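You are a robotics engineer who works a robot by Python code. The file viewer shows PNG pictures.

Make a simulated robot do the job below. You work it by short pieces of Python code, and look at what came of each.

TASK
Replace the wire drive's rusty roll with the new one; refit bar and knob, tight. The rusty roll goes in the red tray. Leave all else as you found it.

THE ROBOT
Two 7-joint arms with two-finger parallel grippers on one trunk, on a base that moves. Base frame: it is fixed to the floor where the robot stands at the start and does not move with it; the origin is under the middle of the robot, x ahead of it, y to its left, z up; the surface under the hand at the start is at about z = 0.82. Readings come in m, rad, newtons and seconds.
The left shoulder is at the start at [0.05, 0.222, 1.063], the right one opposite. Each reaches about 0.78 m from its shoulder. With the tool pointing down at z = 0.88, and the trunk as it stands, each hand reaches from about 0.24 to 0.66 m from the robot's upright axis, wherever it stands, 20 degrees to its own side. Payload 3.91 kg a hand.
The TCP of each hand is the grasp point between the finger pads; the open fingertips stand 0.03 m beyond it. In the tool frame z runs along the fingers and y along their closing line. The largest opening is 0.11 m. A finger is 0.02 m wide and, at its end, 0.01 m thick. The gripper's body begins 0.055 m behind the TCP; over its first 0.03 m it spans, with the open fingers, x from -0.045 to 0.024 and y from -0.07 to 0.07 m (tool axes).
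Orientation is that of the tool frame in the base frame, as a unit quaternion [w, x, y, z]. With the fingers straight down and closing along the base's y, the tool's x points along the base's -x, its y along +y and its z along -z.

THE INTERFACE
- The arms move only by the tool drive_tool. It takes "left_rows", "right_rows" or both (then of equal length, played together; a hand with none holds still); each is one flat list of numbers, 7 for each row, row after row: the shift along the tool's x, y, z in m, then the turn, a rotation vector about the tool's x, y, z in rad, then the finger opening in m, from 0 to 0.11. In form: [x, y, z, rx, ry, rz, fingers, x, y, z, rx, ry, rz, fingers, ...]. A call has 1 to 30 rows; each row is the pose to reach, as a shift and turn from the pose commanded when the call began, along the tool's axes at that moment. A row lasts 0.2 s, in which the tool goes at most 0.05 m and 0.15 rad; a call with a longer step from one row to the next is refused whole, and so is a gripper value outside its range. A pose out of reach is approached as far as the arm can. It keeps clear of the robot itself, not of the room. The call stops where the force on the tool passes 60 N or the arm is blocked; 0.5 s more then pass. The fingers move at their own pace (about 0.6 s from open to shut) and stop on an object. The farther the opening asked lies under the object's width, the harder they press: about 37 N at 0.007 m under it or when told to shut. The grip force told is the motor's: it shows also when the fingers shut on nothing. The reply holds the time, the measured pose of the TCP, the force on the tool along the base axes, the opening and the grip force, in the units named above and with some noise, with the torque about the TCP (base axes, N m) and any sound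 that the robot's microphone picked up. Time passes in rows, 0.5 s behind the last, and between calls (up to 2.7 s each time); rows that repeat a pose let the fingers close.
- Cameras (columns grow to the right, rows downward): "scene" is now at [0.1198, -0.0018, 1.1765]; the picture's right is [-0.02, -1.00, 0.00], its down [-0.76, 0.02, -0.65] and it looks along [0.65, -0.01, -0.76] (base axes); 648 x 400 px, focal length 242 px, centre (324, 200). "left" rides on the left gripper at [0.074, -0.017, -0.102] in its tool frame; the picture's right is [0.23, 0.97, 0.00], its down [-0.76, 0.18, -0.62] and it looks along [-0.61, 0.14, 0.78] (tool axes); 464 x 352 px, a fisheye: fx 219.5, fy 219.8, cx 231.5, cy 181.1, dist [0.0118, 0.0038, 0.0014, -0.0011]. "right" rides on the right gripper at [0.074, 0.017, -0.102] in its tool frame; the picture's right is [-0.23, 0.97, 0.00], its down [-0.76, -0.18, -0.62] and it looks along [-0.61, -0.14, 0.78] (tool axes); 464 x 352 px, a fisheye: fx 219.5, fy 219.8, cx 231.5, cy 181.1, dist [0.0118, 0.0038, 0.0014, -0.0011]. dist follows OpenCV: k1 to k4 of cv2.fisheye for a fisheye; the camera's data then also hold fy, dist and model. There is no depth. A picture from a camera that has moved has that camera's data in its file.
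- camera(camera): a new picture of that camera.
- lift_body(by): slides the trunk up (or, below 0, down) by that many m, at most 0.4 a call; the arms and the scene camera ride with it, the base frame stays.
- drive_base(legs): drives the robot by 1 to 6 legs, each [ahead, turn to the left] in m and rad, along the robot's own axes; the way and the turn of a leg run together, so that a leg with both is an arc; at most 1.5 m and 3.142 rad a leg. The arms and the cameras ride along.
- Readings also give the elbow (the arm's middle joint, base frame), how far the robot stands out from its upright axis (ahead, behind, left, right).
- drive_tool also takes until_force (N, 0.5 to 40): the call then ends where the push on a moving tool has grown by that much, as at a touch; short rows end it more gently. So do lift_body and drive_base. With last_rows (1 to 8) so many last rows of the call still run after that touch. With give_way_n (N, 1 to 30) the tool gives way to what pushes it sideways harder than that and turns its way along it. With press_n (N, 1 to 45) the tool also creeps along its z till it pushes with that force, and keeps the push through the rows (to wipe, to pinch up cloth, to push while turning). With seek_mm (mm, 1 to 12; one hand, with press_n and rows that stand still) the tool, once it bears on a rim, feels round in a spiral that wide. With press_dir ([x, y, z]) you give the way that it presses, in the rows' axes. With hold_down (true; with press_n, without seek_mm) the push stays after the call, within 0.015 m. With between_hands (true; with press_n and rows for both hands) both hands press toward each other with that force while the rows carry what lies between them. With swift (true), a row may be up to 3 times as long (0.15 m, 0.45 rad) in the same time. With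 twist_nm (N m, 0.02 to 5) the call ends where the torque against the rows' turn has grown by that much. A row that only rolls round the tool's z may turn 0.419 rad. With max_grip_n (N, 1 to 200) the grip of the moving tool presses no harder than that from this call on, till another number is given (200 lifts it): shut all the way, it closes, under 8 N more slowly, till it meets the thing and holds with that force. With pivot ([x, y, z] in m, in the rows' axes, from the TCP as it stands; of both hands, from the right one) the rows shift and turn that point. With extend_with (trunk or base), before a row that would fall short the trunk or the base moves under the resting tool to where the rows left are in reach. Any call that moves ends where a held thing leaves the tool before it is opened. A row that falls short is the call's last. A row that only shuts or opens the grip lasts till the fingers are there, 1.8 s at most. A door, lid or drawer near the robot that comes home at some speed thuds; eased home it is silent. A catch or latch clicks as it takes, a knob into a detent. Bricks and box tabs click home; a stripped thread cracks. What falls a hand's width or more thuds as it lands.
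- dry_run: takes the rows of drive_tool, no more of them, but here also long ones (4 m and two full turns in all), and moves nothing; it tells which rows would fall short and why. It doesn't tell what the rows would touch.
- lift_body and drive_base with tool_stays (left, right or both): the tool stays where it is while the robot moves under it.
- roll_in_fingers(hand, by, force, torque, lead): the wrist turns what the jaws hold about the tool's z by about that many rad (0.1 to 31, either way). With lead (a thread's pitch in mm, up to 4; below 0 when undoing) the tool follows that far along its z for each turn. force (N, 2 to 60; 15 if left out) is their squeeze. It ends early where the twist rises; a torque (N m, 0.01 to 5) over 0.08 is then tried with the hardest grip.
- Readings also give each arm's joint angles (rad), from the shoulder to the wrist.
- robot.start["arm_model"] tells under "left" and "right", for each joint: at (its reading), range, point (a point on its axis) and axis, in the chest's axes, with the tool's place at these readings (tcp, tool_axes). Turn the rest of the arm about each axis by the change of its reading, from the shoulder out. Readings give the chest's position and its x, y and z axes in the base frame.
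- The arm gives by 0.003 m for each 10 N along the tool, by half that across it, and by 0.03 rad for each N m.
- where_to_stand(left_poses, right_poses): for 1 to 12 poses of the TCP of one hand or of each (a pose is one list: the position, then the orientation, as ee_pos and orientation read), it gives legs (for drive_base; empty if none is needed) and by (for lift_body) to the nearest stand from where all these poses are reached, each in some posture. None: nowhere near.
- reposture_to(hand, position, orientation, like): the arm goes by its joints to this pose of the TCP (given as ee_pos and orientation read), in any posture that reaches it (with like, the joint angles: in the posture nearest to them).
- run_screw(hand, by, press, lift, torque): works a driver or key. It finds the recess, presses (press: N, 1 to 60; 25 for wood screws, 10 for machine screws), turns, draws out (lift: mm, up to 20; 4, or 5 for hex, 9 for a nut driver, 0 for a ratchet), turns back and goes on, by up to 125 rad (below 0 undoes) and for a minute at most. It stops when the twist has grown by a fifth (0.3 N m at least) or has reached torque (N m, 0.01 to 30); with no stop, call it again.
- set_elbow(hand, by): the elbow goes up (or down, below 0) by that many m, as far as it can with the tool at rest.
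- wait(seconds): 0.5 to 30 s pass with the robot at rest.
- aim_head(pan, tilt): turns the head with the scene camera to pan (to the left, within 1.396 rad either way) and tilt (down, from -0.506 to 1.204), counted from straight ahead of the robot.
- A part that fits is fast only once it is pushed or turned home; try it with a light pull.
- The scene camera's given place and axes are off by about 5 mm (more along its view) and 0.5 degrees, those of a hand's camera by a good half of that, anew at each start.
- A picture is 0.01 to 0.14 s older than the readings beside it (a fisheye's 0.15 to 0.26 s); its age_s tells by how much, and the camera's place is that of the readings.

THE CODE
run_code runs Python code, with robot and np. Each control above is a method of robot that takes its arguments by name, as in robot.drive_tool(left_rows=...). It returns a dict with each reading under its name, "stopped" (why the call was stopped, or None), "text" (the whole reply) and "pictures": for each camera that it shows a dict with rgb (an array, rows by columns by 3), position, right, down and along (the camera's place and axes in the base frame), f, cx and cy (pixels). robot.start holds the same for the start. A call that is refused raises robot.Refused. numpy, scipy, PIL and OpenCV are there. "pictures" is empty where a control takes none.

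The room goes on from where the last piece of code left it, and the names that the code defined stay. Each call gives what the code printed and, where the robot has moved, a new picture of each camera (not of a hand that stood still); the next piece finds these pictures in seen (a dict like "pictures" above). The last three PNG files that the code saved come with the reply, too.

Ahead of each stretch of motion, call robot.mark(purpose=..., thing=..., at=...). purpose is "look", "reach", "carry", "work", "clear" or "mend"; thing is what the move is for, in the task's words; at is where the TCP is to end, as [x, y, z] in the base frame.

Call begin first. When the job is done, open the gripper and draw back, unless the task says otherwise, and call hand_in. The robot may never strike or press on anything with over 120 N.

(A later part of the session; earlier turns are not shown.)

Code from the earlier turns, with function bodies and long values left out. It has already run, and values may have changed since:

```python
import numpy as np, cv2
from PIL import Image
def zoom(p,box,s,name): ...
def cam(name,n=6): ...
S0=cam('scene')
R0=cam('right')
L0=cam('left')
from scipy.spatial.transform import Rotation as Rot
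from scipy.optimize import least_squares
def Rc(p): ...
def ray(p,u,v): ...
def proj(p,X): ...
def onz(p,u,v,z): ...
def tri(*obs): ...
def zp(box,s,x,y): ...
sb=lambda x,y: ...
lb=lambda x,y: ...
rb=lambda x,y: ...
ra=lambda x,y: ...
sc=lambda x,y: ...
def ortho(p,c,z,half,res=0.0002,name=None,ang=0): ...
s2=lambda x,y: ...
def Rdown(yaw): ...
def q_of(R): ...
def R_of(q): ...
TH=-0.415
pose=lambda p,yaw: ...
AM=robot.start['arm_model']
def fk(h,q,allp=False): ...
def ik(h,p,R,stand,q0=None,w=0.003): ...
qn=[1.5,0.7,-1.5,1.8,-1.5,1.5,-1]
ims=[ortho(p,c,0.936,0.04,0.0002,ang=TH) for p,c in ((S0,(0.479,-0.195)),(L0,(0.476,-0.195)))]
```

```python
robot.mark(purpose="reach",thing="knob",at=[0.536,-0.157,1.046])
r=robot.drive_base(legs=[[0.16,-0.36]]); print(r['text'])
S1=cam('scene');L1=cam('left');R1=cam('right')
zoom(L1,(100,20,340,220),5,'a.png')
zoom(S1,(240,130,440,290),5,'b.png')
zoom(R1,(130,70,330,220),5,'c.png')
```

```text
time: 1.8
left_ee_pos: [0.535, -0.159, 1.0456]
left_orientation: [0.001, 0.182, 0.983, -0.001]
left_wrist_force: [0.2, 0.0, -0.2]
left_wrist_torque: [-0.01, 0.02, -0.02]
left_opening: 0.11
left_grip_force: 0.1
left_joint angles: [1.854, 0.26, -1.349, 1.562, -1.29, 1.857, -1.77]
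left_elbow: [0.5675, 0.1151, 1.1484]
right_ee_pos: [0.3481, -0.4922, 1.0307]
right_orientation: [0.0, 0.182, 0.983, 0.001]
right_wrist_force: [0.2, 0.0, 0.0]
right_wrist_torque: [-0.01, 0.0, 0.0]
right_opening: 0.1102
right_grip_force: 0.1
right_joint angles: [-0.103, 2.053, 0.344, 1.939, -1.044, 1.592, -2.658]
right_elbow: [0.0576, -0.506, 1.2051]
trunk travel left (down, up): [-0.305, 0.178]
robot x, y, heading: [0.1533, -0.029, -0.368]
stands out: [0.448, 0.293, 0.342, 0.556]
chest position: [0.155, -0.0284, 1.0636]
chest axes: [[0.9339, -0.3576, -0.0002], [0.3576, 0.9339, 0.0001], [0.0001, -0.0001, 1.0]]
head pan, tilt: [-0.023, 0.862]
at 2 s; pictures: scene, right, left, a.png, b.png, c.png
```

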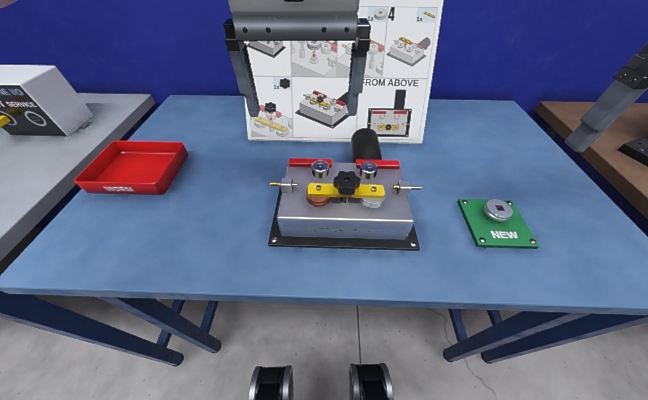

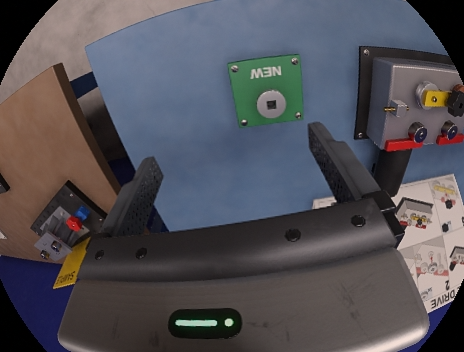

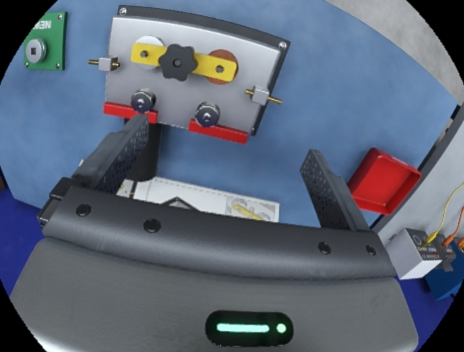

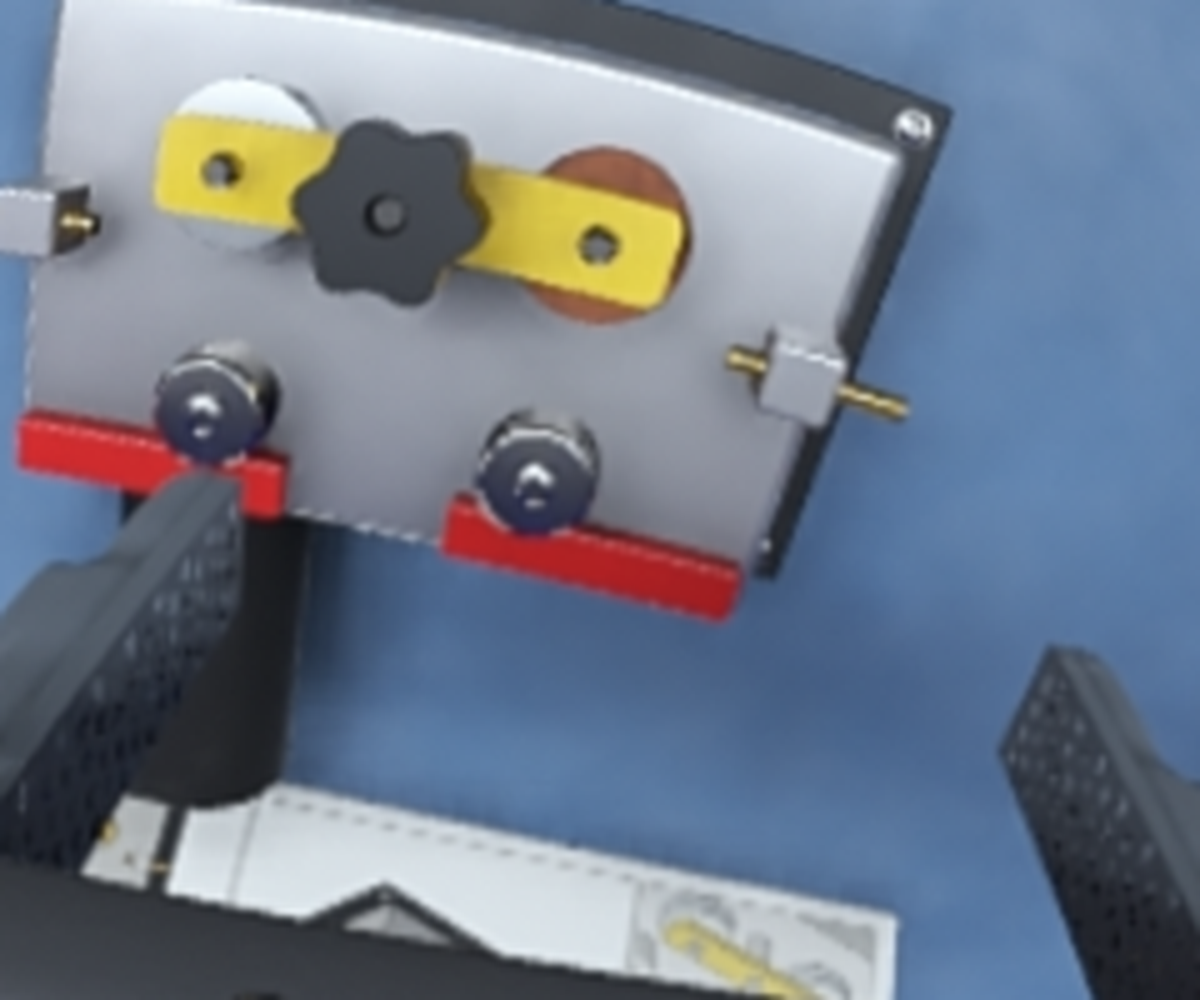

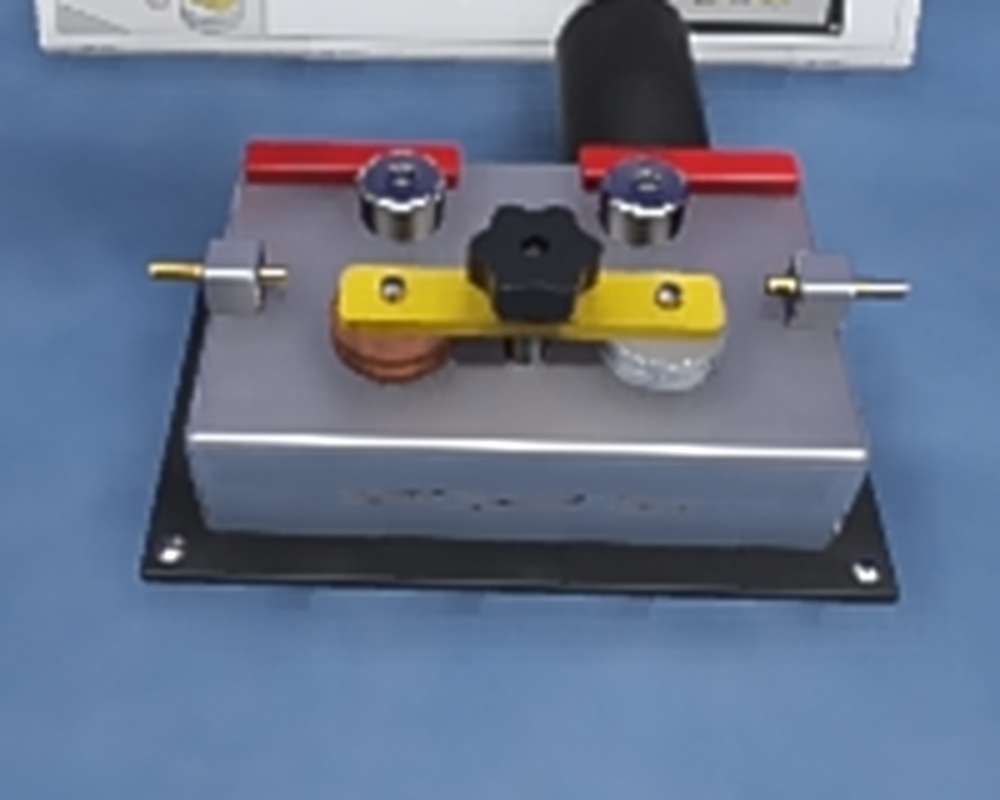

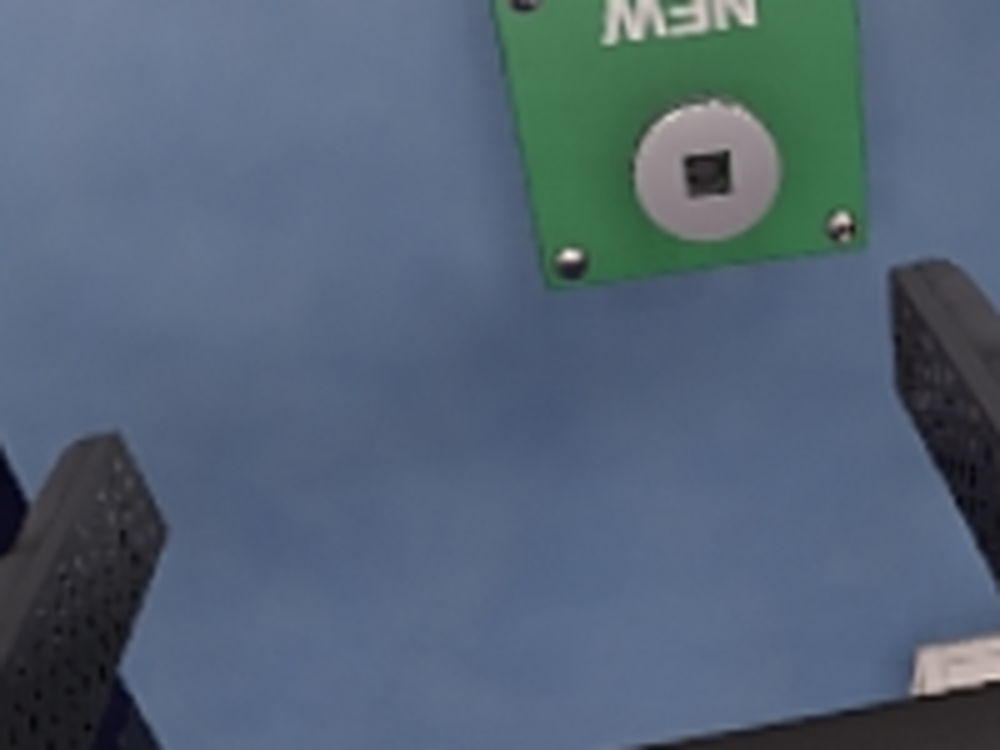

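```python
zoom(L1,(10,0,170,130),7,'a.png')
zoom(R1,(340,35,464,165),8,'b.png')
zoom(S1,(450,185,550,255),10,'c.png')
for i in range(3):
    p=robot.camera(camera='left')['pictures']['left']; print(p['position'],p['along'],p['right'])
```

```text
[ 0.4603 -0.1486  1.1486] [ 0.618  -0.0845 -0.7816] [0.1376 0.9905 0.0018]
[ 0.4603 -0.1486  1.1486] [ 0.618  -0.0845 -0.7816] [0.1376 0.9905 0.0018]
[ 0.4603 -0.1486  1.1486] [ 0.618  -0.0845 -0.7816] [0.1376 0.9905 0.0018]
at 2 s; pictures: a.png, b.png, c.png
```

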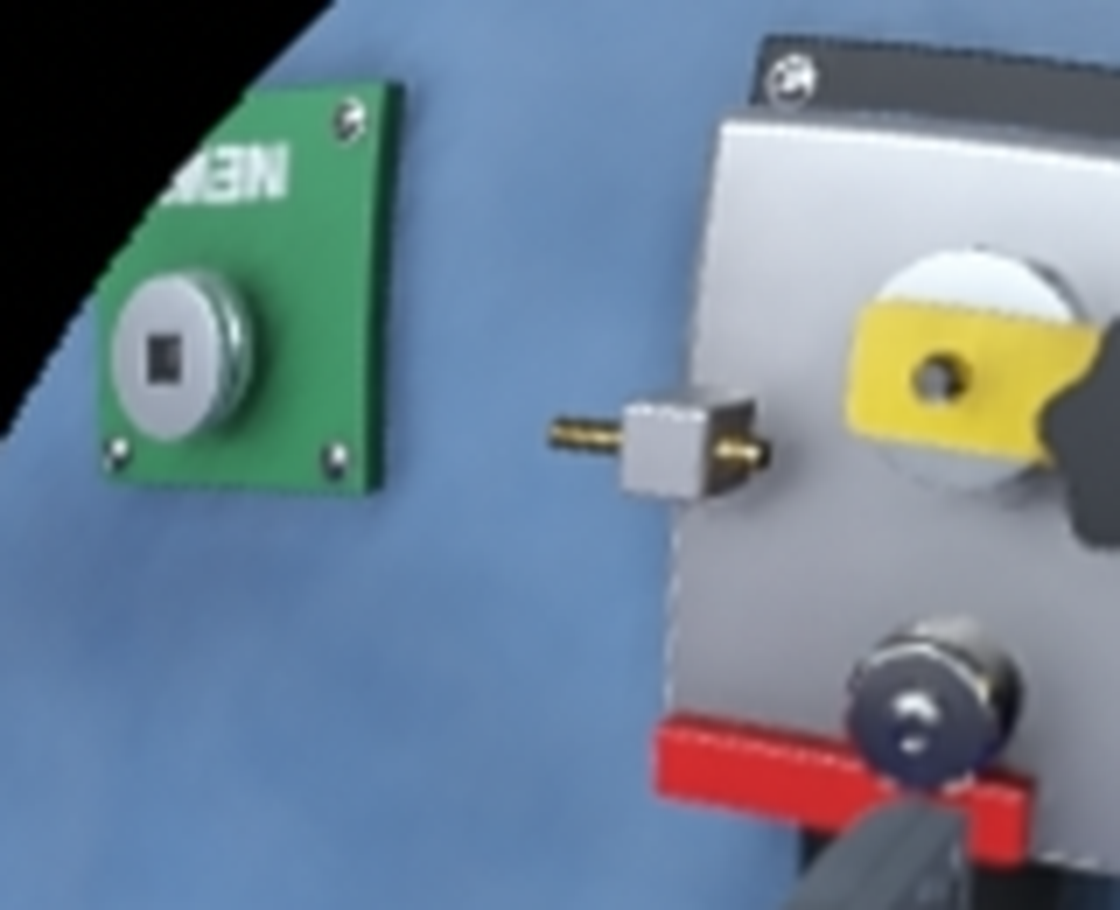

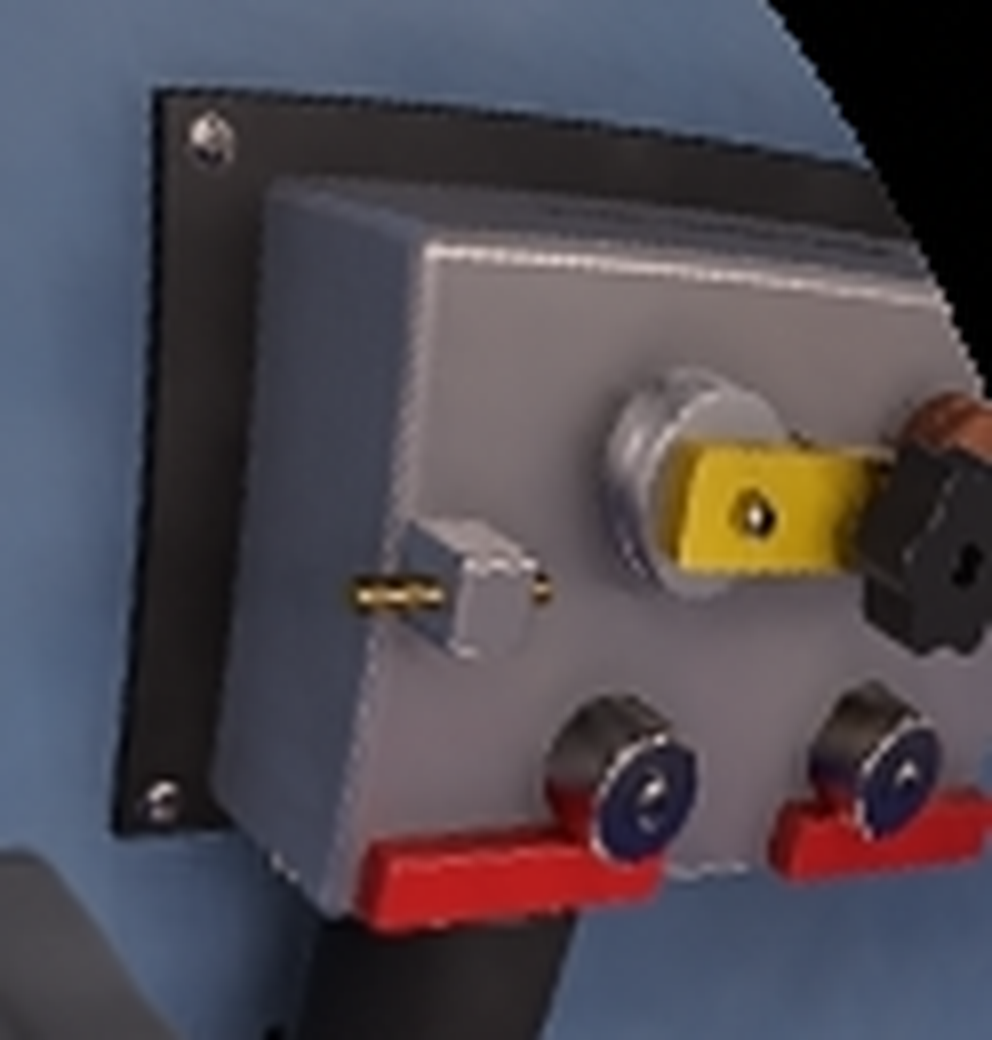

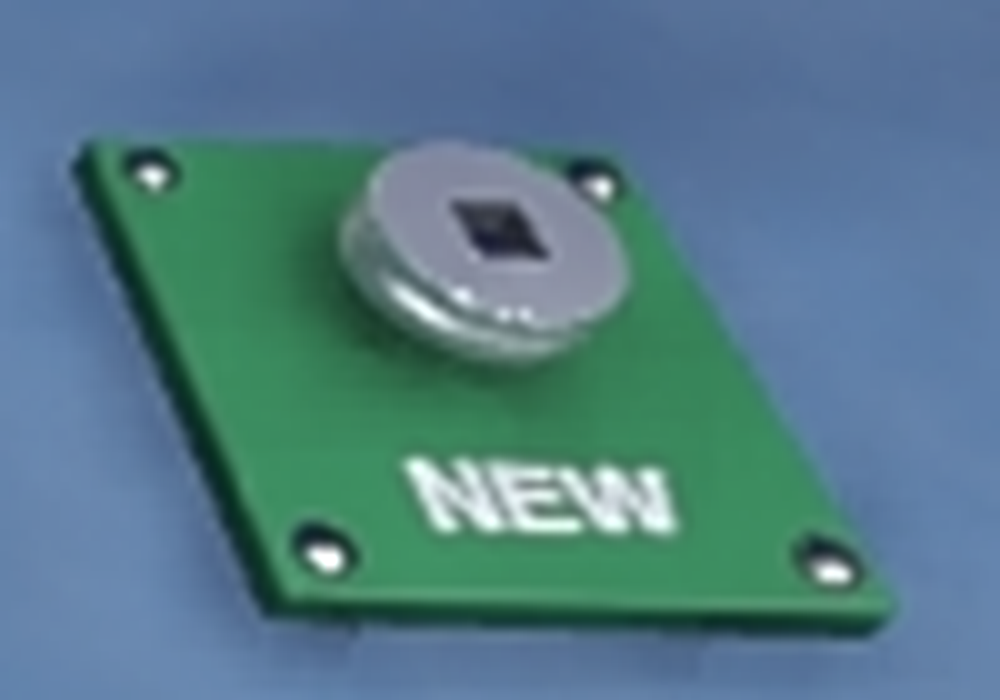

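```python
PICS={'S0':S0,'L0':L0,'R0':R0,'S1':S1,'L1':L1,'R1':R1}
OBS=[]
def add(pic,org,s,**k):
    for n,(x,y) in k.items(): OBS.append((pic,n,*zp(org,s,x,y)))
add('S0',(340,100),7,sFR=(932,748),sFL=(108,515),pinL=(449,257),pinR=(777,330),knob=(632,226),idR=(775,241),idL=(476,176),tFR=(973,572),tFL=(177,373),tubeR=(1086,408),tubeL=(175,204))
add('L0',(0,40),5,sFR=(270,99),sFL=(808,417),pinL=(455,538),pinR=(237,402),knob=(304,500),idR=(238,535),tFR=(185,184),tubeR=(93,326),nBL=(33,210),sBL=(655,692))
add('R0',(250,90),6,sFR=(232,123),sFL=(877,318),pinL=(778,560),idR=(408,670),tFR=(315,255),tFL=(928,428),sBR=(82,555),tubeR=(172,486),tubeL=(893,615))
add('R0',(130,70),8,new=(380,535),nBL=(592,642),nFL=(648,262),nFR=(203,204),nBR=(196,590))
add('S0',(510,170),9,new=(570,262),nBL=(250,175),nFL=(308,455),nFR=(815,598))
add('L1',(100,20),5,sFL=(913,126),pinL=(598,245),pinR=(220,171),knob=(385,213),idR=(209,411),idL=(533,486),tFL=(897,156),tubeL=(907,408))
add('L1',(10,0),7,sFR=(792,80),tFR=(722,124),new=(164,358),nBL=(334,460),nFL=(348,119),nBR=(118,453),tubeR=(550,432))
add('S1',(240,130),5,sFR=(866,571),sFL=(171,550),pinL=(392,288),pinR=(668,295),knob=(535,246),idR=(644,184),idL=(402,178),tFR=(865,453),tFL=(190,438),tubeR=(908,290),tubeL=(150,270))
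add('S1',(450,185),10,new=(499,230),nBL=(152,171),nFL=(325,550),nFR=(828,563))
add('R1',(130,70),5,new=(707,173),nBL=(841,226),nBR=(571,262))
add('R1',(340,35),8,sFR=(211,138),sBR=(161,802),pinR=(755,514),knob=(965,565),idR=(646,797),idL=(901,777),tFR=(427,249),tubeR=(355,594))
def corr(p,c):
    q=dict(p); M=Rc(p); q['position']=np.array(p['position'])+M.T@c[:3]
    M2=(M.T@Rot.from_rotvec(c[3:6]).as_matrix()).T; q['right'],q['down'],q['along']=M2; return q
EXTRA=[]
def ba(verbose=True):
    global CAL,PT,CP
    names=sorted({o[1] for o in OBS if sum(1 for k in OBS if k[1]==o[1])>1}); pics=[k for k in PICS if any(o[0]==k for o in OBS)]
    X0=np.array([tri(*[(PICS[o[0]],o[2],o[3]) for o in OBS if o[1]==n])[0] for n in names])
    n0=18+6*len(pics)
    G={k:([names.index(o[1]) for o in OBS if o[0]==k and o[1] in names],np.array([o[2:] for o in OBS if o[0]==k and o[1] in names])) for k in pics}
    def un(x):
        cal=dict(zip('SLR',x[:18].reshape(3,6))); pp=dict(zip(pics,x[18:n0].reshape(-1,6))); return cal,pp,x[n0:].reshape(-1,3)
    def f(x):
        cal,pp,X=un(x); res=[]
        for k in pics:
            res.append(((proj(corr(PICS[k],cal[k[0]]+pp[k]),X[G[k][0]])-G[k][1])/0.35).ravel())
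        for k in pics:
            res.append(pp[k]/(np.r_[[0.0012]*3,[0.002]*3] if k[1:]=='0' else np.r_[[0.0004]*3,[0.001]*3]))
        res.append(cal['S']/np.r_[[0.004,0.004,0.007],[0.007]*3])
        for c in 'LR': res.append(cal[c]/np.r_[[0.002,0.002,0.003],[0.004]*3])
        D=dict(zip(names,X))
        for a,b in [('sFR','sFL'),('sFR','sBR'),('pinL','pinR'),('idL','idR'),('tubeL','tubeR'),('nBL','nFL'),('nBL','nFR'),('nBL','nBR'),('tFR','tFL')]:
            res.append([(D[a][2]-D[b][2])/0.0002])
        for e in EXTRA: res.append(e(cal,D))
        return np.concatenate(res)
    s=least_squares(f,np.r_[np.zeros(n0),X0.ravel()],loss='soft_l1',f_scale=2,x_scale=0.001)
    CAL,pp,X=un(s.x); PT=dict(zip(names,X)); CP={k:corr(PICS[k],CAL[k[0]]+pp[k]) for k in pics}
    sd=np.sqrt(np.diag(np.linalg.pinv(s.jac.T@s.jac)))
    if verbose:
        for i,c in enumerate('SLR'): print(c,CAL[c],sd[6*i:6*i+6])
        for k in pics: print(k,pp[k],np.abs(proj(CP[k],X[G[k][0]])-G[k][1]).max().round(2))
        for i,n in enumerate(names): print(n,X[i],sd[n0+3*i:n0+3*i+3])
ba()
d=PT['sFL']-PT['sFR'];print(np.arctan2(-d[0],d[1]),np.linalg.norm(d)); d=PT['pinL']-PT['pinR'];print(np.arctan2(-d[0],d[1]),np.linalg.norm(d))
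def overlay(p,box,s,pts,name=None,col=(255,0,0),r=2,gamma=1):
    im=np.array(Image.fromarray(p['rgb']).crop(box).resize((int((box[2]-box[0])*s),int((box[3]-box[1])*s)),Image.LANCZOS))
    if gamma!=1: im=(255*(im/255.)**gamma).astype(np.uint8)
    for u,v in (proj(p,np.array(pts)) if len(pts) else []):
        cv2.circle(im,(int(round((u+0.5-box[0])*s)),int(round((v+0.5-box[1])*s))),r,col,-1)
    if name: Image.fromarray(im).save(name)
    return im
r1=r
for h,k,nm in (('left','L1','a.png'),('right','R1','b.png')):
    Rt=R_of(r1[h+'_orientation']); pts=[np.array(r1[h+'_ee_pos'])+Rt.apply([x,y,0.03]) for x in (-0.01,0,0.01) for y in (-0.055,0.055)]
    print(Rt.inv().apply(PICS[k]['position']-np.array(r1[h+'_ee_pos'])),Rt.inv().apply(Rc(PICS[k])))
    overlay(CP[k],(110,95,350,215),5,pts,nm)
```

```text
S [ 0.0062  0.0018 -0.0017 -0.0006  0.0012 -0.003 ] [0.0021 0.0019 0.0023 0.0036 0.0034 0.0024]
L [ 0.0012  0.0011  0.0025  0.0006 -0.0009 -0.0003] [0.0017 0.0016 0.0025 0.0031 0.0026 0.0025]
R [ 0.0003 -0.0014 -0.004  -0.0013 -0.0041 -0.0007] [0.0014 0.0015 0.0024 0.0032 0.003  0.0024]
S0 [-0.0002  0.0003 -0.0002  0.0004 -0.0004  0.0011] 0.58
L0 [-0.0008 -0.0004 -0.0005  0.0005 -0.0006 -0.0005] 0.46
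R0 [-0.0003  0.0002 -0.0008 -0.0005 -0.0015  0.0005] 0.62
S1 [ 0.0001 -0.      0.     -0.0001  0.0001 -0.0003] 0.57
L1 [ 0.0001  0.0001  0.0001 -0.0001  0.0001  0.0001] 0.35
R1 [ 0.     -0.0001  0.      0.      0.0001 -0.0002] 0.38
idL [ 0.5566 -0.1908  0.8988] [0.0026 0.0017 0.0029]
idR [ 0.5221 -0.2667  0.8987] [0.0024 0.0015 0.0029]
knob [ 0.4827 -0.2037  0.9293] [0.0022 0.0016 0.0027]
nBL [ 0.4312 -0.431   0.833 ] [0.0021 0.0017 0.0032]
nBR [ 0.3983 -0.5059  0.833 ] [0.002  0.002  0.0032]
nFL [ 0.3569 -0.3979  0.8331] [0.0018 0.0016 0.0032]
nFR [ 0.3237 -0.4727  0.833 ] [0.0018 0.0019 0.0032]
new [ 0.3888 -0.4569  0.8522] [0.002  0.0018 0.0032]
pinL [ 0.4996 -0.1654  0.91  ] [0.0023 0.0017 0.0028]
pinR [ 0.4658 -0.2421  0.91  ] [0.0022 0.0015 0.0028]
sBR [ 0.5218 -0.3474  0.829 ] [0.0026 0.0016 0.0031]
sFL [ 0.4871 -0.0805  0.8291] [0.0024 0.002  0.0031]
sFR [ 0.3942 -0.2899  0.829 ] [0.0019 0.0014 0.0031]
tFL [ 0.4905 -0.0954  0.8799] [0.0024 0.0019 0.0029]
tFR [ 0.4085 -0.2826  0.8799] [0.002  0.0014 0.0029]
tubeL [ 0.5494 -0.1001  0.8952] [0.0027 0.002  0.0028]
tubeR [ 0.4513 -0.3235  0.8952] [0.0021 0.0015 0.0028]
-0.4176705609319158 0.22910216758862437
-0.4159553415910712 0.08385511505006565
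[ 0.0732 -0.0172 -0.1031] [[ 0.2261  0.9741 -0.0039]
 [-0.7631  0.1746 -0.6223]
 [-0.6055  0.1437  0.7828]]
[ 0.0742  0.0169 -0.102 ] [[-0.2269  0.9739  0.0008]
 [-0.7622 -0.1771 -0.6226]
 [-0.6062 -0.1419  0.7825]]
at 2 s; pictures: a.png, b.png
```

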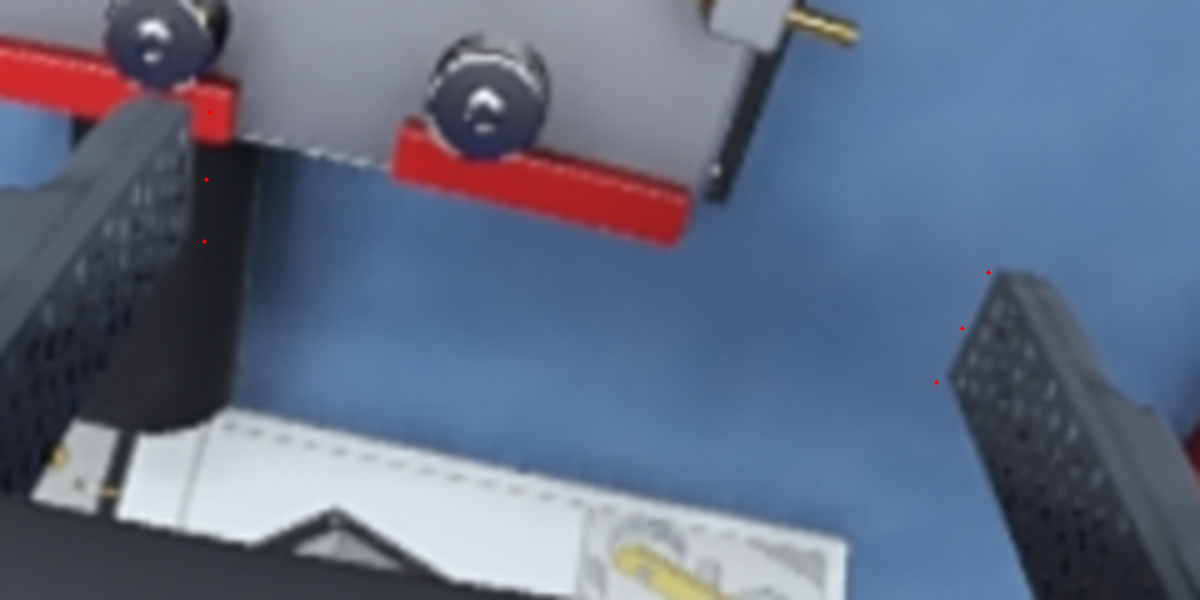

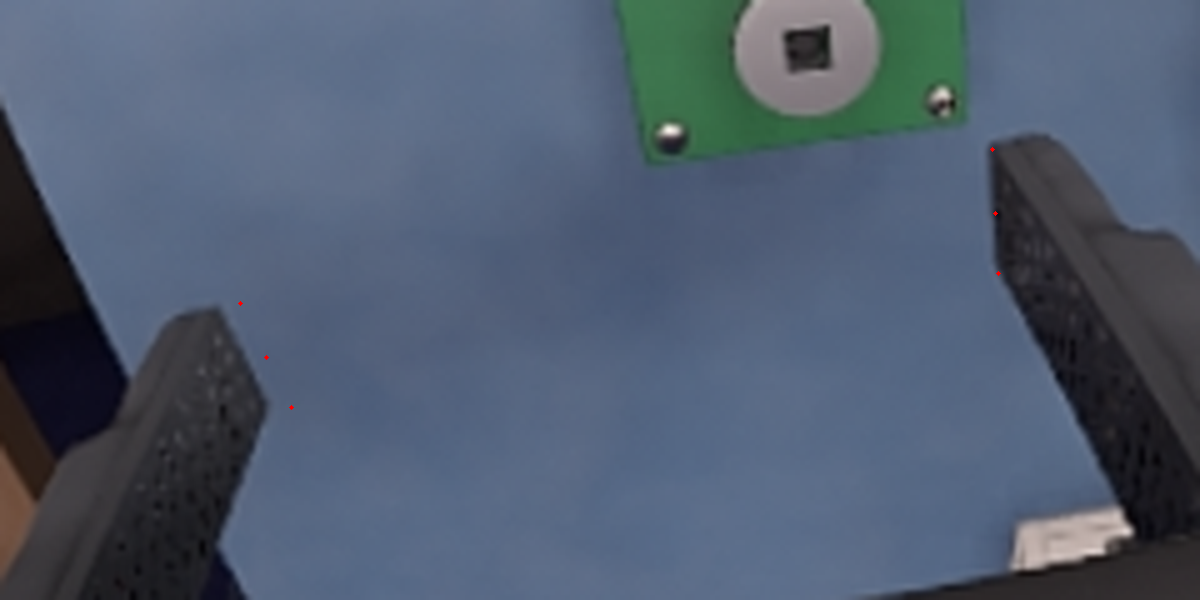

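```python
def toolcam(c):
    sg=-1 if c=='L' else 1
    p=dict(L1); p['position']=np.array([0.074,0.017*sg,-0.102])
    p['right']=np.array([-0.2265*sg,0.974,0.0]);p['down']=np.array([-0.762,-0.1772*sg,-0.6228]);p['along']=np.array([-0.6066,-0.141*sg,0.7824]); return p
FO={'L':np.array([zp((110,95),5,*q) for q in [(190,102),(190,232),(999,270),(949,376)]]),'R':np.array([zp((110,95),5,*q) for q in [(219,306),(268,405),(990,143),(995,263)]])}
def fing(cal,D,show=False):
    def g(a):
        w,hg,z,x0=a; pts=np.array([[x0+w,-hg,z],[x0-w,-hg,z],[x0+w,hg,z],[x0-w,hg,z]])
        return np.concatenate([((proj(cs[c],pts)-FO[c])/0.4).ravel() for c in 'LR']+[(a-a0)/[0.001,0.001,0.0015,0.0002]])
    cs={c:corr(toolcam(c),cal[c]) for c in 'LR'}
    a0=np.array([0.01,0.0555,0.03,0]); g0=g(a0); J=np.array([(g(a0+1e-4*e)-g0)/1e-4 for e in np.eye(4)]).T
    a=a0-np.linalg.lstsq(J,g0,rcond=None)[0]
    if show: print(a,g(a))
    return g(a)
EXTRA=[fing]; ba(); fing(CAL,PT,True)
TH=-0.417
K=PT['knob']
im=ortho(CP['L1'],K,K[2],0.03,0.0001,ang=TH)
g=im.astype(float); m=(g.max(2)<115).astype(np.float32)
an=np.arange(0,360,2); rr=np.arange(120,230)
prof=np.array([120+m[(300-rr*np.cos(np.radians(a))).astype(int),(300-rr*np.sin(np.radians(a))).astype(int)].sum() for a in an])
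c6=np.sum(prof*np.exp(6j*np.radians(an))); print('lobe angle from table x (ccw)',np.degrees(np.angle(c6))/6,prof.max(),prof.min())
Image.fromarray(im).save('a.png')
ortho(CP['L1'],K,0.909,0.08,0.0002,'b.png',ang=TH);
```

```text
S [ 0.0047  0.0008  0.0002 -0.0001  0.0014 -0.0012] [0.0013 0.0017 0.0019 0.0036 0.0031 0.0019]
L [ 0.0018  0.0029  0.0049  0.0006 -0.0015  0.0019] [0.0004 0.0009 0.0018 0.003  0.0023 0.0015]
R [ 0.0022 -0.0014 -0.0024 -0.0021 -0.0051  0.0016] [0.0004 0.0009 0.0019 0.0031 0.0023 0.0015]
S0 [ 0.0002  0.0001  0.      0.0007 -0.0002  0.0009] 0.59
L0 [-0.0012 -0.0002 -0.0005  0.0002 -0.0007 -0.0007] 0.5
R0 [-0.0008  0.0008 -0.0003 -0.0009 -0.0019  0.0004] 0.58
S1 [ 0.      0.     -0.     -0.0002  0.0001 -0.0002] 0.57
L1 [ 0.0003 -0.      0.      0.0001  0.0002  0.0003] 0.37
R1 [-0.     -0.0001  0.      0.     -0.     -0.0002] 0.4
idL [ 0.5595 -0.1904  0.8977] [0.0013 0.0006 0.0021]
idR [ 0.5247 -0.2663  0.8977] [0.0012 0.0006 0.0021]
knob [ 0.4854 -0.2033  0.9282] [0.0011 0.0006 0.0021]
nBL [ 0.4334 -0.4304  0.8319] [0.0012 0.0008 0.0023]
nBR [ 0.4003 -0.5052  0.8318] [0.0012 0.001  0.0023]
nFL [ 0.3591 -0.3971  0.8319] [0.0011 0.0008 0.0023]
nFR [ 0.3257 -0.4718  0.8318] [0.0011 0.001  0.0023]
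new [ 0.3909 -0.4562  0.851 ] [0.0011 0.0009 0.0023]
pinL [ 0.5025 -0.1649  0.909 ] [0.0012 0.0005 0.0021]
pinR [ 0.4684 -0.2416  0.9089] [0.0011 0.0006 0.0021]
sBR [ 0.5243 -0.347   0.8279] [0.0015 0.0008 0.0022]
sFL [ 0.4902 -0.0798  0.8279] [0.0013 0.0007 0.0022]
sFR [ 0.3967 -0.2892  0.8279] [0.0011 0.0006 0.0022]
tFL [ 0.4935 -0.0948  0.8788] [0.0012 0.0007 0.0021]
tFR [ 0.411  -0.282   0.8788] [0.0011 0.0006 0.0021]
tubeL [ 0.5525 -0.0996  0.8941] [0.0013 0.0007 0.0021]
tubeR [ 0.4537 -0.3229  0.8942] [0.0011 0.0006 0.0021]
[0.0096 0.0561 0.03   0.    ] [ 1.0598  0.9558 -1.0605 -0.7126  0.1773 -0.3156 -0.3455  0.3712 -0.276  -0.607   0.3303  0.0884 -0.2206  0.0983  0.5013  0.2096 -0.388   0.6223
 -0.0249  0.1645]
lobe angle from table x (ccw) -29.92955075720012 230.0 152.0
at 2 s; pictures: a.png, b.png
```

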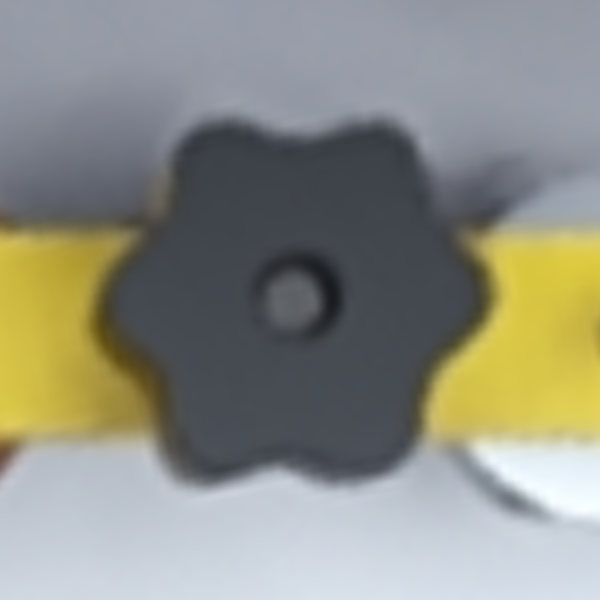

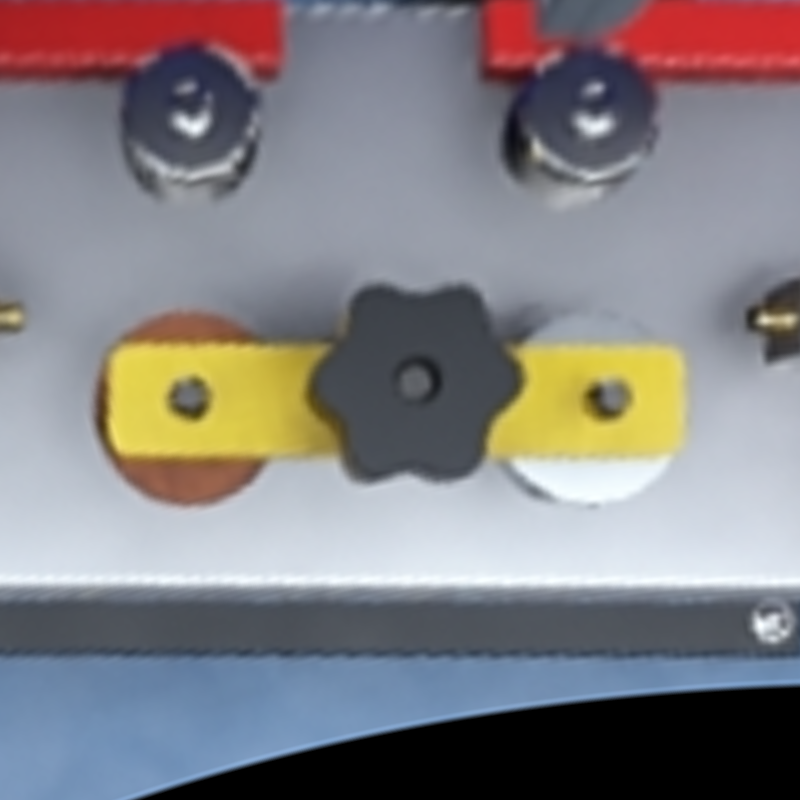

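```python
def tool_from(p,c):
    t=toolcam(c); R=Rot.from_matrix(Rc(p).T@Rc(t)); return np.array(p['position'])-R.apply(t['position']),R
def cur(h): return tool_from(robot.camera(camera=h)['pictures'][h],h[0].upper())
def yaw_of(R): y=R.apply([0,1,0]); return float(np.arctan2(-y[0],y[1]))
LAST=r1
OPEN={'left':0.11,'right':0.11}
def show(r,hs=('left',)):
    global LAST; LAST=r
    print('t',r['time'],'stopped:',r['stopped'])
    for h in hs:
        p,R=cur(h)
        print(' ',h,np.array(r[h+'_ee_pos']),'cam',p,'yaw-TH %.1f'%np.degrees(yaw_of(R)-TH),'z',R.apply([0,0,1])[:2],'F',r[h+'_wrist_force'],'T',r[h+'_wrist_torque'],'open',r[h+'_opening'],'grip',r[h+'_grip_force'],'\n    q',r[h+'_joint angles'])
    known=set(r1.keys())
    for l in r['text'].split('\n'):
        if l.split(':')[0] not in known: print('  >>',l)
def rows_of(p0,R0_,Ps,Rs,Os):
    out=[]
    for p,R,o in zip(Ps,Rs,Os): out+=list(R0_.inv().apply(p-p0))+list((R0_.inv()*R).as_rotvec())+[o]
    return [float(x) for x in out]
def curve(pts,rad=0.03):
    pts=[np.array(p,float) for p in pts]; out=[pts[0]]
    for a,b,c in zip(pts,pts[1:],pts[2:]):
        l1,l2=np.linalg.norm(a-b),np.linalg.norm(c-b); s=b+(a-b)/l1*min(rad,l1/2); e=b+(c-b)/l2*min(rad,l2/2)
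        out+=[(1-t)**2*s+2*t*(1-t)*b+t*t*e for t in np.linspace(0,1,12)]
    out.append(pts[-1]); out=np.array(out); L=np.r_[0,np.cumsum(np.linalg.norm(np.diff(out,axis=0),axis=1)+1e-9)]
    return out,L
def plan(h,wps,R1_=None,op=None,n=None,step=0.04,rad=0.03,rwin=(0,1),owin=(0,0.8),start=None):
    p0,R0_=start or cur(h); R1_=R0_ if R1_ is None else R1_
    C,L=curve([p0]+list(wps),rad); rv=(R0_.inv()*R1_).as_rotvec()
    o0=OPEN[h]; op=o0 if op is None else op
    sm=lambda t:(lambda u:0.3*u+0.7*u*u*(3-2*u))(np.clip(t,0,1))
    if n is None: n=int(max(2,np.ceil(1.36*L[-1]/step),np.ceil(1.36*np.linalg.norm(rv)/0.145/(rwin[1]-rwin[0]))))
    T=np.arange(1,n+1)/n
    Ps=[np.array([np.interp(sm(t)*L[-1],L,C[:,i]) for i in range(3)]) for t in T]
    Rs=[R0_*Rot.from_rotvec(rv*sm((t-rwin[0])/(rwin[1]-rwin[0]))) for t in T]
    Os=[o0+(op-o0)*np.clip((t-owin[0])/(owin[1]-owin[0]),0,1) for t in T]
    return rows_of(p0,R0_,Ps,Rs,Os)
def run(h,rows,**k):
    r=robot.drive_tool(**{h+'_rows':rows},**k); OPEN[h]=rows[-1]; show(r,(h,)); return r
def mark(p,t,at): robot.mark(purpose=p,thing=t,at=[float(x) for x in at])
EX=np.array([np.cos(TH),np.sin(TH),0]);EY=np.array([-np.sin(TH),np.cos(TH),0]);EZ=np.array([0,0,1.])
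at=lambda p,z:np.array([p[0],p[1],z])
mark('reach','knob',at(K,0.944))
rows=plan('left',[at(K,1.0),at(K,0.972)],Rdown(TH-np.pi/6),0.052)
print(robot.dry_run(left_rows=rows)['text'])
run('left',rows)
L2=cam('left');S2=cam('scene');PICS['L2']=L2
overlay(corr(L2,CAL['L']),(80,0,400,230),4,list(PT.values()),'a.png');
overlay(corr(S2,CAL['S']),(290,90,410,230),7,[],'b.png');
```

```text
every row is in reach
t 3.4 stopped: None
  left [ 0.4849 -0.2019  0.9701] cam [ 0.485  -0.2032  0.9704] yaw-TH -30.3 z [-0.0008 -0.0014] F [-0.8, 0.9, 0.1] T [0.02, 0.0, 0.01] open 0.0523 grip 0.0 
    q [1.778, 0.127, -1.478, 1.637, -1.356, 1.672, -2.19]
  >> left joints allow a turn about the tool's z of: [0.698, -5.76]
at 3 s; pictures: scene, left, a.png, b.png
```

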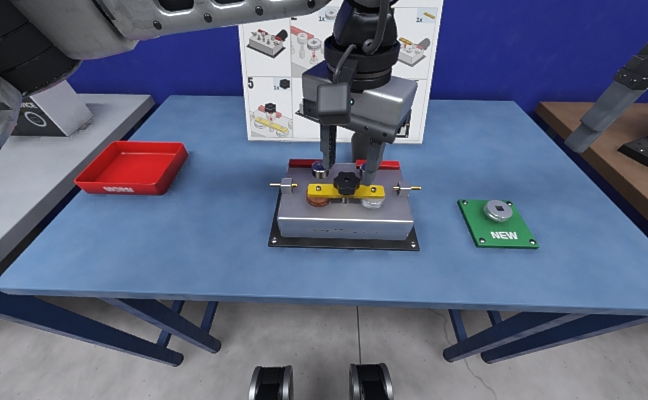

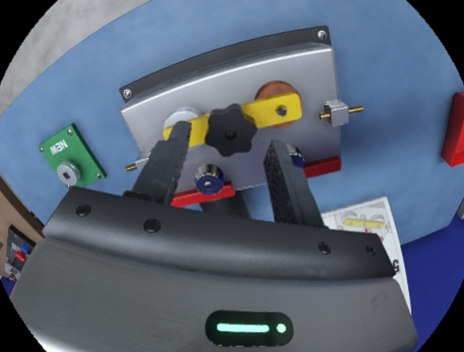

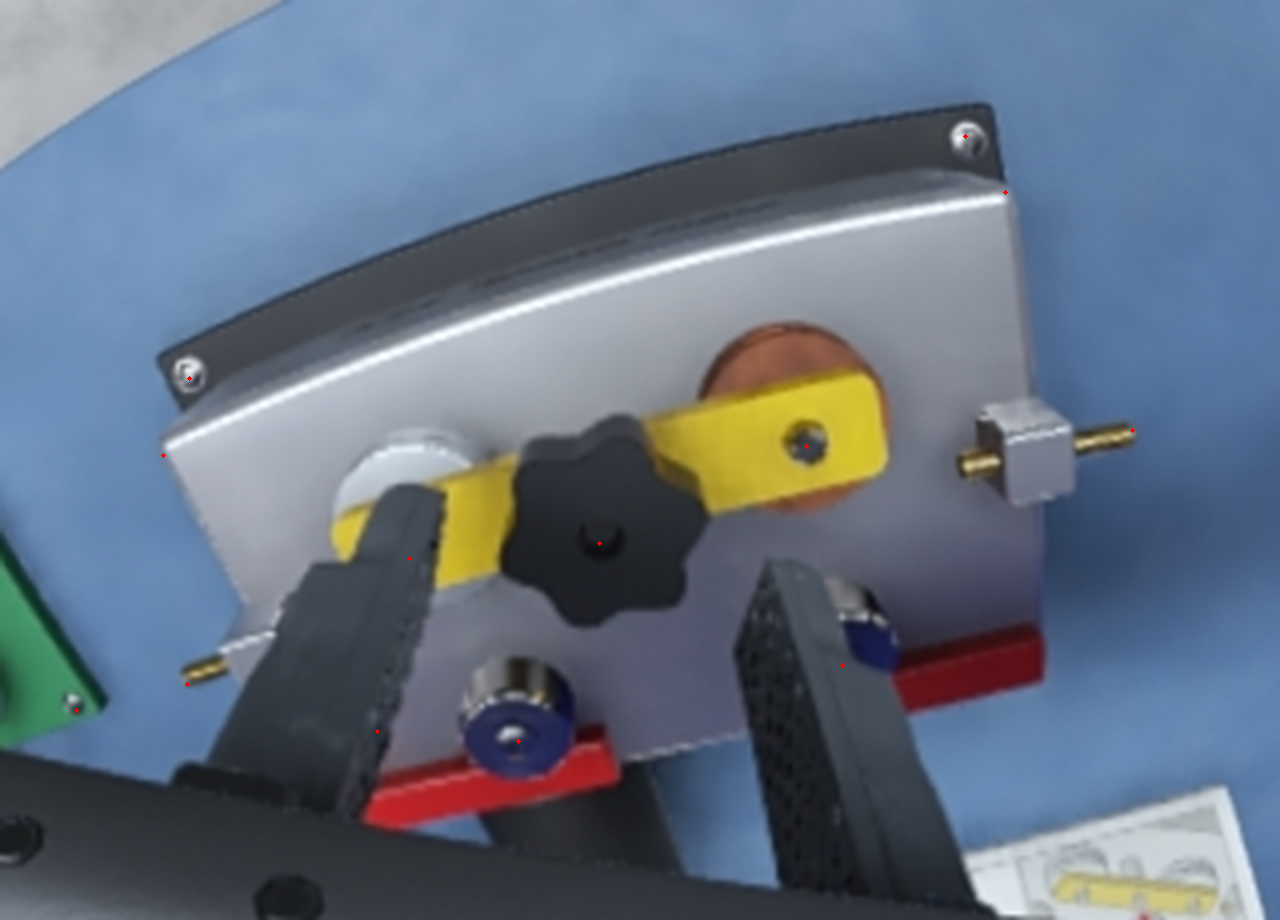

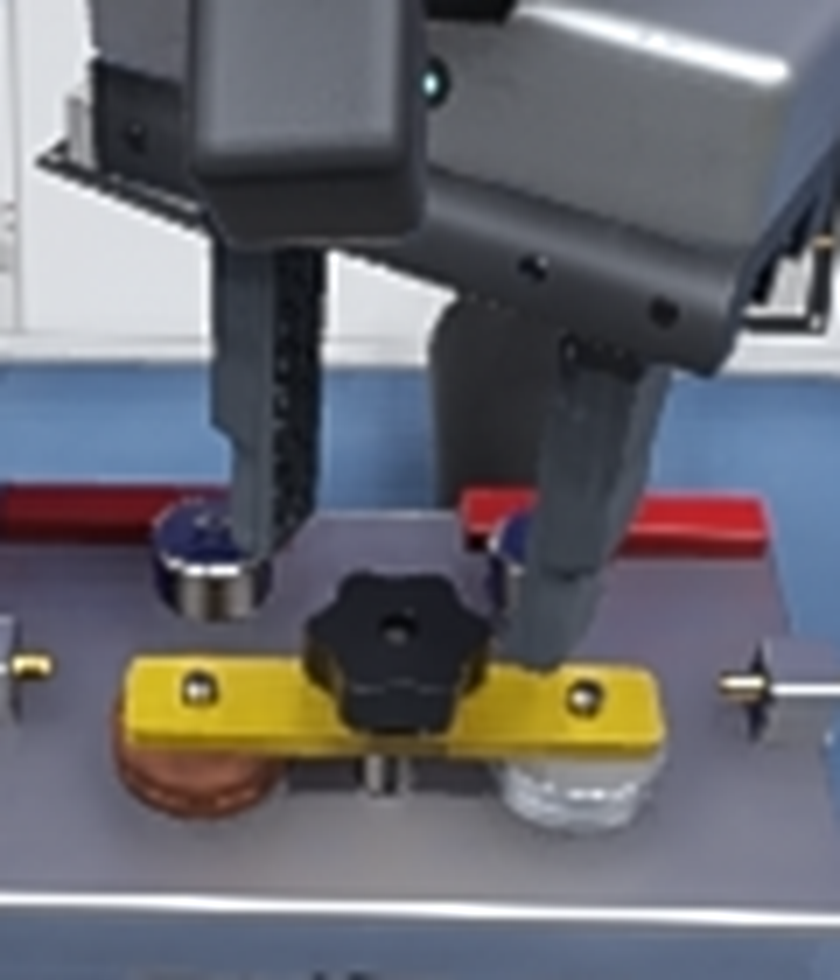

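```python
add('L2',(80,0),4,sFR=(189,373),sFL=(968,140),pinL=(806,443),knob=(601,540),idR=(515,738),tFR=(164,444),tFL=(1008,198),tubeR=(185,677),tubeL=(1134,433),nBL=(74,705))
ba()
K=(PT['knob']+(PT['pinL']+PT['pinR'])/2)/2;K[2]=PT['knob'][2]
ZK=PT['pinL'][2]+0.0045+0.03; print(K,ZK)
rows=plan('left',[at(K,ZK)],Rdown(TH-np.pi/6),0.048,n=4)
r=run('left',rows,until_force=6)
if not r['stopped']:
    r=run('left',[0,0,0,0,0,0,0.0]*2)
    L3=cam('left');S3=cam('scene');PICS['L3']=L3
    overlay(corr(L3,CAL['L']),(80,0,400,230),4,list(PT.values()),'a.png');
    overlay(corr(S3,CAL['S']),(290,120,410,230),7,[],'b.png');
```

```text
S [0.0042 0.0011 0.0006 0.0006 0.0021 0.0002] [0.0012 0.0016 0.0017 0.0035 0.003  0.0018]
L [ 0.0017  0.0027  0.0051 -0.0006 -0.0005  0.0006] [0.0004 0.0008 0.0015 0.0025 0.0021 0.0016]
R [ 0.0022 -0.0014 -0.0023 -0.0018 -0.0056  0.0018] [0.0004 0.0009 0.0016 0.0029 0.0023 0.0014]
S0 [ 0.0001  0.      0.0001  0.0007 -0.0003  0.0008] 0.57
L0 [-0.001  -0.0005 -0.0006  0.0001 -0.0014  0.0007] 0.48
R0 [-0.0006  0.0006 -0.0003 -0.001  -0.0022  0.001 ] 0.69
S1 [ 0.      0.     -0.     -0.0002  0.0001 -0.0002] 0.51
L1 [ 0.0004 -0.0001  0.      0.0002 -0.0005  0.0021] 0.62
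R1 [-0.     -0.0002 -0.      0.0002  0.     -0.0003] 0.45
L2 [ 0.      0.0003  0.0001 -0.0002  0.0012 -0.0038] 1.12
idL [ 0.5597 -0.1904  0.8974] [0.001  0.0006 0.0018]
idR [ 0.5247 -0.2664  0.8974] [0.0009 0.0006 0.0018]
knob [ 0.4857 -0.2031  0.9279] [0.0008 0.0005 0.0018]
nBL [ 0.4335 -0.4305  0.8312] [0.0009 0.0008 0.0019]
nBR [ 0.4004 -0.5053  0.8312] [0.0009 0.0009 0.0019]
nFL [ 0.3592 -0.3971  0.8312] [0.0008 0.0008 0.0019]
nFR [ 0.3256 -0.4717  0.8312] [0.0009 0.0009 0.0019]
new [ 0.391  -0.4563  0.8503] [0.0009 0.0008 0.0019]
pinL [ 0.5026 -0.1648  0.9086] [0.0008 0.0005 0.0017]
pinR [ 0.4686 -0.2415  0.9086] [0.0008 0.0006 0.0017]
sBR [ 0.5244 -0.347   0.8274] [0.0012 0.0008 0.0018]
sFL [ 0.4909 -0.0798  0.8274] [0.0009 0.0006 0.0018]
sFR [ 0.3968 -0.2891  0.8274] [0.0008 0.0006 0.0018]
tFL [ 0.4944 -0.0948  0.8783] [0.0009 0.0006 0.0017]
tFR [ 0.411  -0.2817  0.8783] [0.0008 0.0006 0.0017]
tubeL [ 0.5531 -0.0996  0.8937] [0.001  0.0006 0.0017]
tubeR [ 0.4536 -0.3227  0.8937] [0.0008 0.0006 0.0017]
[ 0.4856 -0.2032  0.9279] 0.9430816447717383
t 4.8 stopped: None
  left [ 0.4856 -0.2028  0.9425] cam [ 0.4864 -0.2025  0.9451] yaw-TH -29.8 z [ 0.0003 -0.0011] F [-1.5, -0.7, -0.2] T [0.0, -0.01, 0.02] open 0.049 grip 0.1 
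    q [1.733, 0.134, -1.517, 1.665, -1.401, 1.63, -2.171]
  >> left joints allow a turn about the tool's z of: [0.698, -5.934]
t 5.5 stopped: None
  left [ 0.4856 -0.2028  0.9425] cam [ 0.4864 -0.2024  0.9451] yaw-TH -29.8 z [ 0.0003 -0.0012] F [0.1, 0.2, -0.3] T [0.05, 0.01, 0.0] open 0.0366 grip 37.8 
    q [1.733, 0.134, -1.517, 1.665, -1.403, 1.63, -2.171]
  >> left_mean force: [-0.37, 0.37, -0.14]
  >> right_mean force: [0.08, 0.17, 0.25]
  >> left joints allow a turn about the tool's z of: [0.698, -5.934]
at 6 s; pictures: scene, left, a.png, b.png
```

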